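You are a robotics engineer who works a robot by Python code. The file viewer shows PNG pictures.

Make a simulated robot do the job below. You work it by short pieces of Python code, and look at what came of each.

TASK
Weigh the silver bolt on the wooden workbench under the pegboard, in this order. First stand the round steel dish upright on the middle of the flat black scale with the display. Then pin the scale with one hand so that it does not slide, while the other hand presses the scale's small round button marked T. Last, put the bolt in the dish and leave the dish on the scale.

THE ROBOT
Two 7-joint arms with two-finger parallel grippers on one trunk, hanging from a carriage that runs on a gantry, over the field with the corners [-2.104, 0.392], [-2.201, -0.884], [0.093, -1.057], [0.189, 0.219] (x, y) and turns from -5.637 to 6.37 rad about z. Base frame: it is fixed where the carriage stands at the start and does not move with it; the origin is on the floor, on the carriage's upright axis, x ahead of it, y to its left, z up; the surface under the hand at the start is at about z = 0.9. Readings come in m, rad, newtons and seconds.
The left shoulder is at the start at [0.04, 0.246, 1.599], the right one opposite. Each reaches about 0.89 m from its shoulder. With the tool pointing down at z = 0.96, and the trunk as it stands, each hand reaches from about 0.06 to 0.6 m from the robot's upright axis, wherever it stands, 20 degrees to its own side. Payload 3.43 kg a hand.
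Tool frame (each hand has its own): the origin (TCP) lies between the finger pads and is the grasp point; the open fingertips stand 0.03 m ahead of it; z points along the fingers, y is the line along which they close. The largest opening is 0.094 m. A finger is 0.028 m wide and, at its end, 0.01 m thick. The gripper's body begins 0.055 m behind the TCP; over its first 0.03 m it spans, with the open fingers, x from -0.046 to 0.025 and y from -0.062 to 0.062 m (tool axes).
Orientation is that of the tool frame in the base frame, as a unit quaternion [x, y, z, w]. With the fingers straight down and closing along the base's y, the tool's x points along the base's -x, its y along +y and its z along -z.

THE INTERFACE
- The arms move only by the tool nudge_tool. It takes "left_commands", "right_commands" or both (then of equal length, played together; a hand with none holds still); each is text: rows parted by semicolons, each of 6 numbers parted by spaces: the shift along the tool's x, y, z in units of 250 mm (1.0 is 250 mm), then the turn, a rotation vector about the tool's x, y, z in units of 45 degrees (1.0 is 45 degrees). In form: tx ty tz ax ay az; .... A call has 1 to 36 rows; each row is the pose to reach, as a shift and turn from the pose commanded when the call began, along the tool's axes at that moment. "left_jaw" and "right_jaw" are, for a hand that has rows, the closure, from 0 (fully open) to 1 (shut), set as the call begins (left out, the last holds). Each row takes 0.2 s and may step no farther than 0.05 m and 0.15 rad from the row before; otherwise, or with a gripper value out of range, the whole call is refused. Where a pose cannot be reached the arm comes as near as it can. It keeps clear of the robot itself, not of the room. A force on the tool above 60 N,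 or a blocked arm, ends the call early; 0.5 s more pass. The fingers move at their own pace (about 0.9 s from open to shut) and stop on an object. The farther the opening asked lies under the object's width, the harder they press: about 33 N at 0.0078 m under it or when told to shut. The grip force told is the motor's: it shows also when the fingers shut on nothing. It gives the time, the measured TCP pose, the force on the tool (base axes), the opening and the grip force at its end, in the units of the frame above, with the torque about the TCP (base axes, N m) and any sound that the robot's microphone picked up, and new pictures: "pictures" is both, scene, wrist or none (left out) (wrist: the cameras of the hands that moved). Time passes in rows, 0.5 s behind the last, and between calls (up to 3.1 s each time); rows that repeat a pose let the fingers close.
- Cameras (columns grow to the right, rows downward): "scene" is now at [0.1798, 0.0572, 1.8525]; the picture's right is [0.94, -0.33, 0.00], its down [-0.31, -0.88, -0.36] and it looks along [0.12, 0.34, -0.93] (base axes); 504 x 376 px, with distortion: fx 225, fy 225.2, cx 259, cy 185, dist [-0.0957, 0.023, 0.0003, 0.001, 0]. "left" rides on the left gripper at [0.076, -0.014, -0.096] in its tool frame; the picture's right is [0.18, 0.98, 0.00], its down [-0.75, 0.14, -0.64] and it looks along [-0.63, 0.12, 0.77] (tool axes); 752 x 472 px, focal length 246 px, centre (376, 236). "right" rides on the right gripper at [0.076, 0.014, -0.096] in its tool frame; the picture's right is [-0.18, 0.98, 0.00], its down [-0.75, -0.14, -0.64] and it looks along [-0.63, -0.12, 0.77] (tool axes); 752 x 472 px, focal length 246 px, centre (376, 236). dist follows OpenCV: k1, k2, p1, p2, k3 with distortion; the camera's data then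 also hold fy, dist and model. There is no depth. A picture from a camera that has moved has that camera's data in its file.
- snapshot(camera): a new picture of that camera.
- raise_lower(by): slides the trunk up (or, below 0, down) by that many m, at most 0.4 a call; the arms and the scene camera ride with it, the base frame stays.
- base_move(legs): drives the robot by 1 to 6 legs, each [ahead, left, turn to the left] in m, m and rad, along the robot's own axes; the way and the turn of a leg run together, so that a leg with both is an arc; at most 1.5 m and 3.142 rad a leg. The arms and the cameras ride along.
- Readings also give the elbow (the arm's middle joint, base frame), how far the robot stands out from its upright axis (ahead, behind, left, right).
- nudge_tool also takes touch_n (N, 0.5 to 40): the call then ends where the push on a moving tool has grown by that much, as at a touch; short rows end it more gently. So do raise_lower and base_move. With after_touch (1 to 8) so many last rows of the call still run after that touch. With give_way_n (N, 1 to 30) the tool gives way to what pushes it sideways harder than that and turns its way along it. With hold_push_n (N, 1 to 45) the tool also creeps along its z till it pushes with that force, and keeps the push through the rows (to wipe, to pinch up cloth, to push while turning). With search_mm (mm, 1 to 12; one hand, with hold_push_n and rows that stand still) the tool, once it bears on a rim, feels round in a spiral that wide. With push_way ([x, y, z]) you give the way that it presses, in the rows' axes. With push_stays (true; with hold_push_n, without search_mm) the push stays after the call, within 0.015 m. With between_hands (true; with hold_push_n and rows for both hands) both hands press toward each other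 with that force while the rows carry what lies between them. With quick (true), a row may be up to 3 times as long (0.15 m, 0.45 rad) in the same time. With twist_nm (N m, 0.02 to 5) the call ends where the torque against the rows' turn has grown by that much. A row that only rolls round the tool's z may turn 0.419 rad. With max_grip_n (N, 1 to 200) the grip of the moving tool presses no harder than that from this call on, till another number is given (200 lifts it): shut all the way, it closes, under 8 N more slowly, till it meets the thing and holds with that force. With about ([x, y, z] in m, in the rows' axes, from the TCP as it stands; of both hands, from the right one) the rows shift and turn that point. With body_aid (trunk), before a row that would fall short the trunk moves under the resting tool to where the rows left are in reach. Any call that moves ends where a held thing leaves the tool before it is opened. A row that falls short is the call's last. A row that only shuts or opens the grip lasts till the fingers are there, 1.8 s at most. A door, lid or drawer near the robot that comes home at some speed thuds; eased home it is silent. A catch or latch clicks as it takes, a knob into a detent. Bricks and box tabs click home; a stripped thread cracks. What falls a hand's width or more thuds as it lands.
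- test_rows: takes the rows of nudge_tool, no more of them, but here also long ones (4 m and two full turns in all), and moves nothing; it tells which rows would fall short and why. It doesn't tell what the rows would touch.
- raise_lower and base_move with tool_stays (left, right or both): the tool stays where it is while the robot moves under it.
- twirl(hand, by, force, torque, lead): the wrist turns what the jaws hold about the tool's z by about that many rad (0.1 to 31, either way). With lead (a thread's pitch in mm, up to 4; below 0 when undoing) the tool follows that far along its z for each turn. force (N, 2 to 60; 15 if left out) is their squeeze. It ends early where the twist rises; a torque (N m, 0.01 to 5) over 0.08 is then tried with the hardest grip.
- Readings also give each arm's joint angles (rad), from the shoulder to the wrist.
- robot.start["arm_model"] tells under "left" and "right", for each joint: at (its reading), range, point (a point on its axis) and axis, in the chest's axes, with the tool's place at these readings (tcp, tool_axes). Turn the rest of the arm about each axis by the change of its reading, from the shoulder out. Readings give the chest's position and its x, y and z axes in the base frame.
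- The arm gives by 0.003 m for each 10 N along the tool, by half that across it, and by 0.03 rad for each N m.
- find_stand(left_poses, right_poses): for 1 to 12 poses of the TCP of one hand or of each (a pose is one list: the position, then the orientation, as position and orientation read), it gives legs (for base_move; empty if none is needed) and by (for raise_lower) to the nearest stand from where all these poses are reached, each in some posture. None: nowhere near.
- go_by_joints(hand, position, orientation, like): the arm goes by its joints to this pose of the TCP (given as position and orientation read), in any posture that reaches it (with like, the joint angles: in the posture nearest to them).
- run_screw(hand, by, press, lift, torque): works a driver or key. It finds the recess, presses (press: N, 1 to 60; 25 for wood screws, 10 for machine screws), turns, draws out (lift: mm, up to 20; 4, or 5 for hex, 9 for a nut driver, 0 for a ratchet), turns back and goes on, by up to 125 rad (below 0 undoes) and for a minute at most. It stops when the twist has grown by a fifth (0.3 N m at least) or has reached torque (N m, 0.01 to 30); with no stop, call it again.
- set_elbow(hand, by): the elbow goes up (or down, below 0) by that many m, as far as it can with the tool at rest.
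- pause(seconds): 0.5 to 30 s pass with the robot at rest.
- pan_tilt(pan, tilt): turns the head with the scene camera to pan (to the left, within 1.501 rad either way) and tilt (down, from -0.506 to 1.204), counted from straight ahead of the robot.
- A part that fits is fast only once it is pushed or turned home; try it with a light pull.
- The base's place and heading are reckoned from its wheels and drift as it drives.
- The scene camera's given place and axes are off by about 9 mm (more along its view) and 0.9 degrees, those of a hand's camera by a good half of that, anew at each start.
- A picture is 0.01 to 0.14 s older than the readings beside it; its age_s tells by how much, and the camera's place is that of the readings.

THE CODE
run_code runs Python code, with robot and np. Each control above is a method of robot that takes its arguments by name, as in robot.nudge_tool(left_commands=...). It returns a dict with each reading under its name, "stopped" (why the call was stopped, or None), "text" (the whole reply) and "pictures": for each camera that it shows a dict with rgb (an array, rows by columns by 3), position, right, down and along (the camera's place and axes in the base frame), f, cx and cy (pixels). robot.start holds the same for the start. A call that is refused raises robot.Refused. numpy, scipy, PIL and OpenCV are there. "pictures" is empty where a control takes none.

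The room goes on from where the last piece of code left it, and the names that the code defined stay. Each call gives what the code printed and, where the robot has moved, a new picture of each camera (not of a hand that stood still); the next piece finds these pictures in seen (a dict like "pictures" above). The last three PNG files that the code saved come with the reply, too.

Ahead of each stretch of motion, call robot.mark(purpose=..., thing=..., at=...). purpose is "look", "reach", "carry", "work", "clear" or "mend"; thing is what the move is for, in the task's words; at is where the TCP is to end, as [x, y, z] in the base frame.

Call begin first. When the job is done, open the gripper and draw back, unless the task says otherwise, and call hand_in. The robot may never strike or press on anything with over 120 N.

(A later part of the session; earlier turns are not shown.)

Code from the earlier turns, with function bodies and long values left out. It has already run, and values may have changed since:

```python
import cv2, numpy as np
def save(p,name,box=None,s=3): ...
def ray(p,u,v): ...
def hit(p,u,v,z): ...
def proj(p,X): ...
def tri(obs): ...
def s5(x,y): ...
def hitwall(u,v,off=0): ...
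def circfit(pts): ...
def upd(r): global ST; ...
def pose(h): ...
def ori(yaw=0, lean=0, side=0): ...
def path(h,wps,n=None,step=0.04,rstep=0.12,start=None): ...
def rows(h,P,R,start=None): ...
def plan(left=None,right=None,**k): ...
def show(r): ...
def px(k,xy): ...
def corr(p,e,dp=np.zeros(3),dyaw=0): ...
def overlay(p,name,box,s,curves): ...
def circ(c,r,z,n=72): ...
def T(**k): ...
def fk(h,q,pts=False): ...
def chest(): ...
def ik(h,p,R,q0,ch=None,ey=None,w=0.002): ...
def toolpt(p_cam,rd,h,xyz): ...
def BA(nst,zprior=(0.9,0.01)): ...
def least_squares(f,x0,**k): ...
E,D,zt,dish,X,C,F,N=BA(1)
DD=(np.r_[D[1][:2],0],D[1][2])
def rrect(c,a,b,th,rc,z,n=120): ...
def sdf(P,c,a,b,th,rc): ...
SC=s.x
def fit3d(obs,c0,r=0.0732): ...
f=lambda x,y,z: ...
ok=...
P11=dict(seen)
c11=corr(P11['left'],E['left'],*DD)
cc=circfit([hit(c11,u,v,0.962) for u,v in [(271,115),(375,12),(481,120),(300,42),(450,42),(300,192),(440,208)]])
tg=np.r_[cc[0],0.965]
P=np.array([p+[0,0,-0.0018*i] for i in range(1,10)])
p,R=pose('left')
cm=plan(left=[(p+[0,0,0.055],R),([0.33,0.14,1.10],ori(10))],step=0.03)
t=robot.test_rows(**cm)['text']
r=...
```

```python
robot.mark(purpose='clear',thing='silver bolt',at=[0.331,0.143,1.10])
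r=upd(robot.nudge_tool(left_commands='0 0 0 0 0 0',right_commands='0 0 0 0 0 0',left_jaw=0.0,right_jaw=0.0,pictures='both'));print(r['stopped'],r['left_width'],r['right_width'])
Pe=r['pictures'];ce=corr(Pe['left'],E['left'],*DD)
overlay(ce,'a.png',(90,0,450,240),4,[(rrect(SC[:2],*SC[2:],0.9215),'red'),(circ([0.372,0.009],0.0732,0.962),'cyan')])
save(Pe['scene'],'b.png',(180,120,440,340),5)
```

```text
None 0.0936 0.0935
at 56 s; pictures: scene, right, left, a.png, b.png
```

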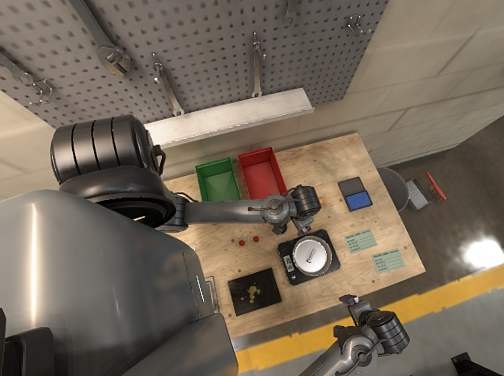

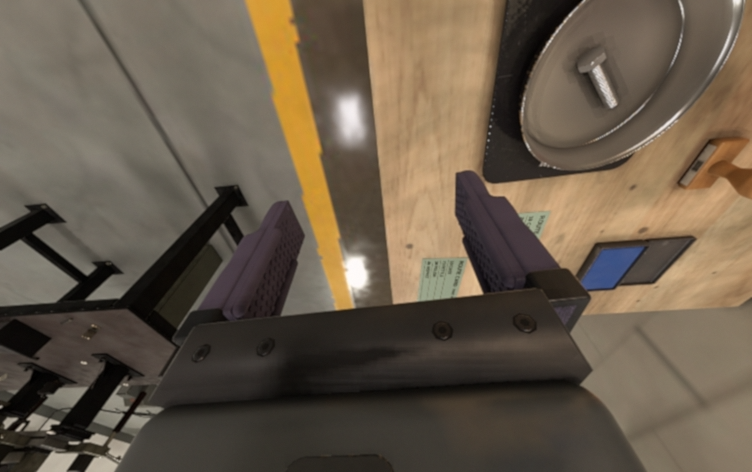

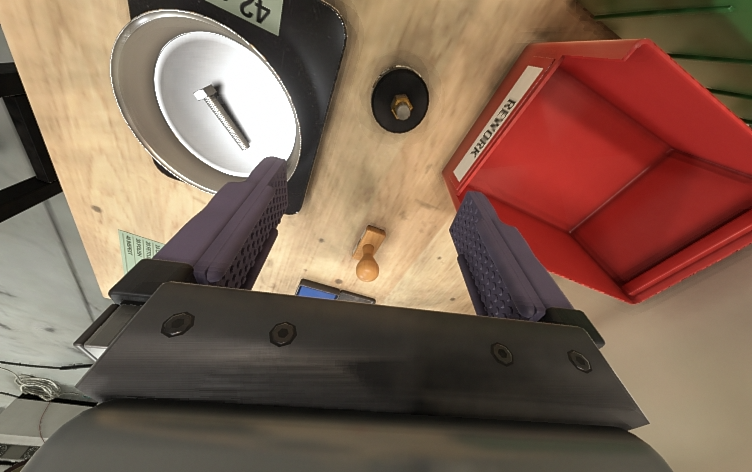

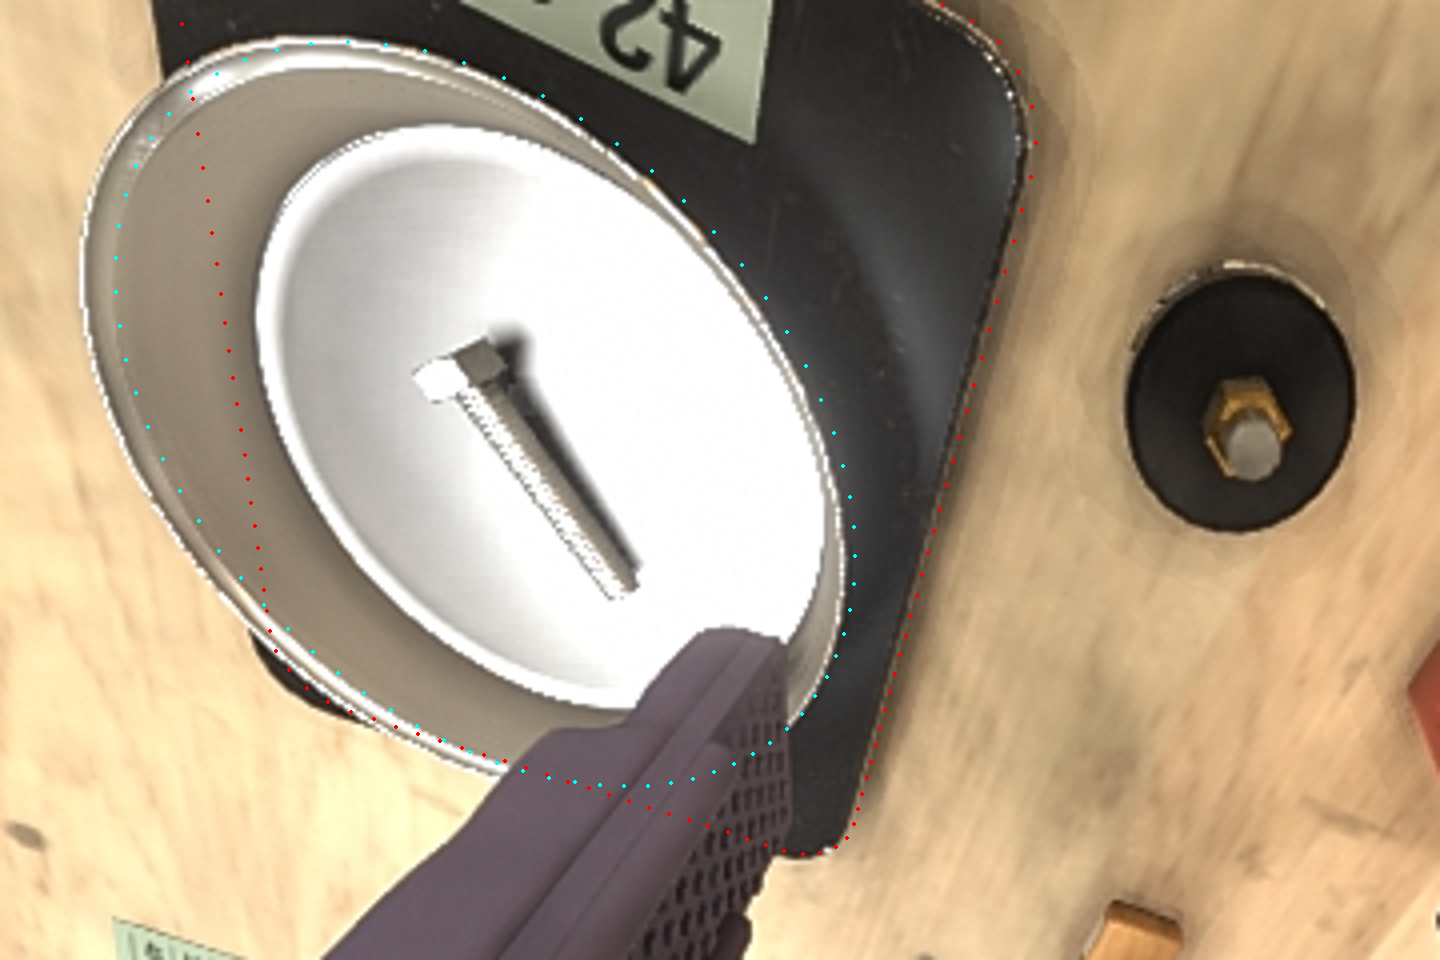

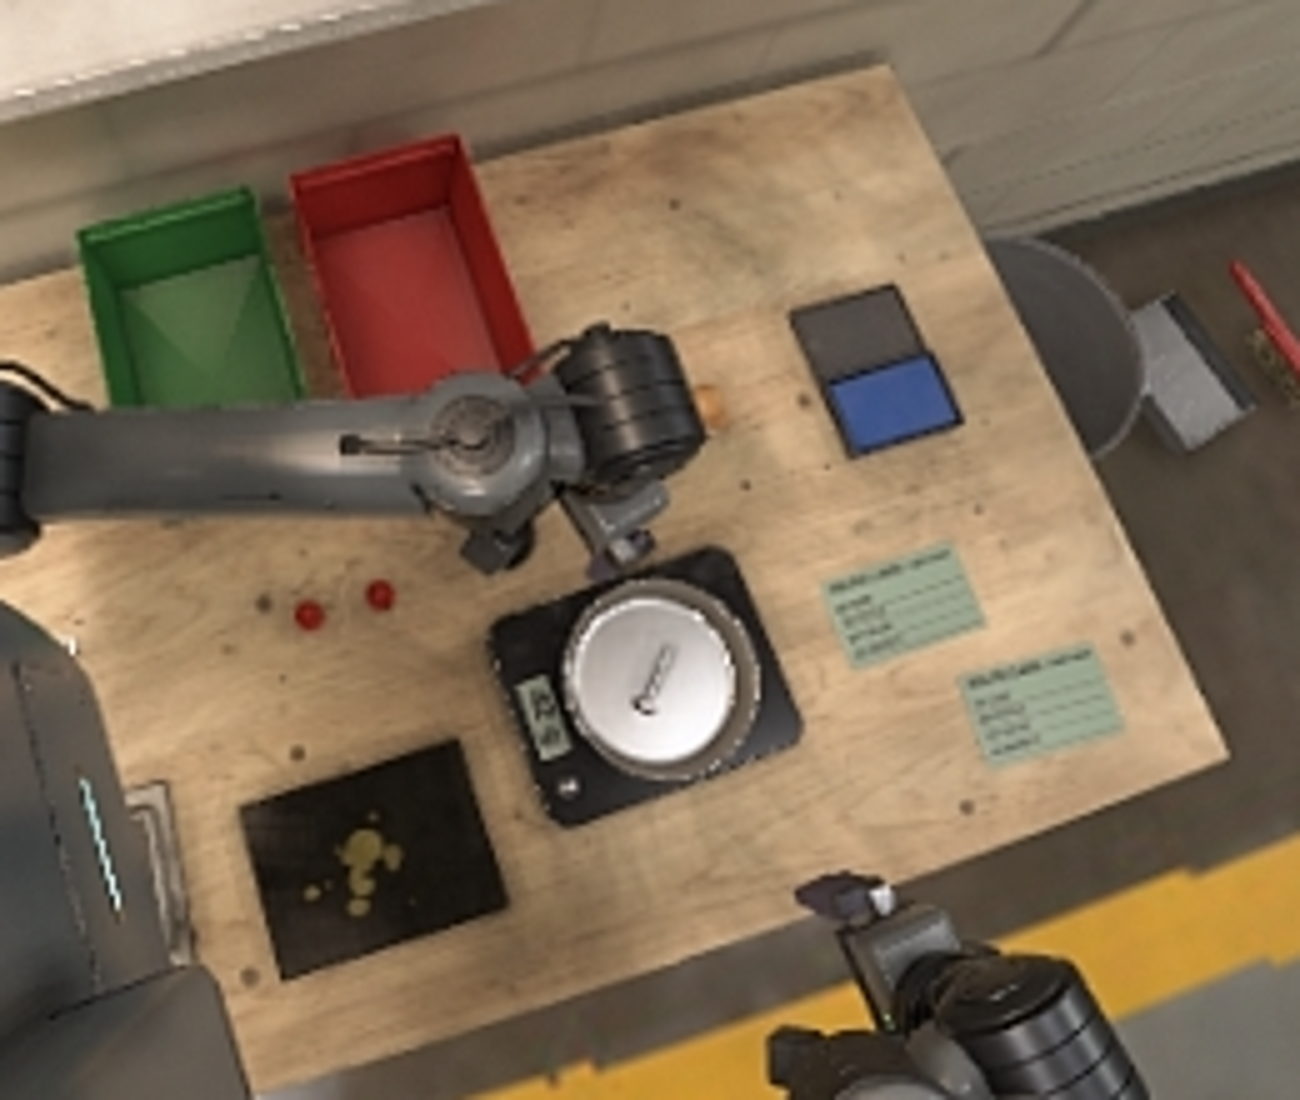

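Request:
hand_in()

```text
Handed in.
```

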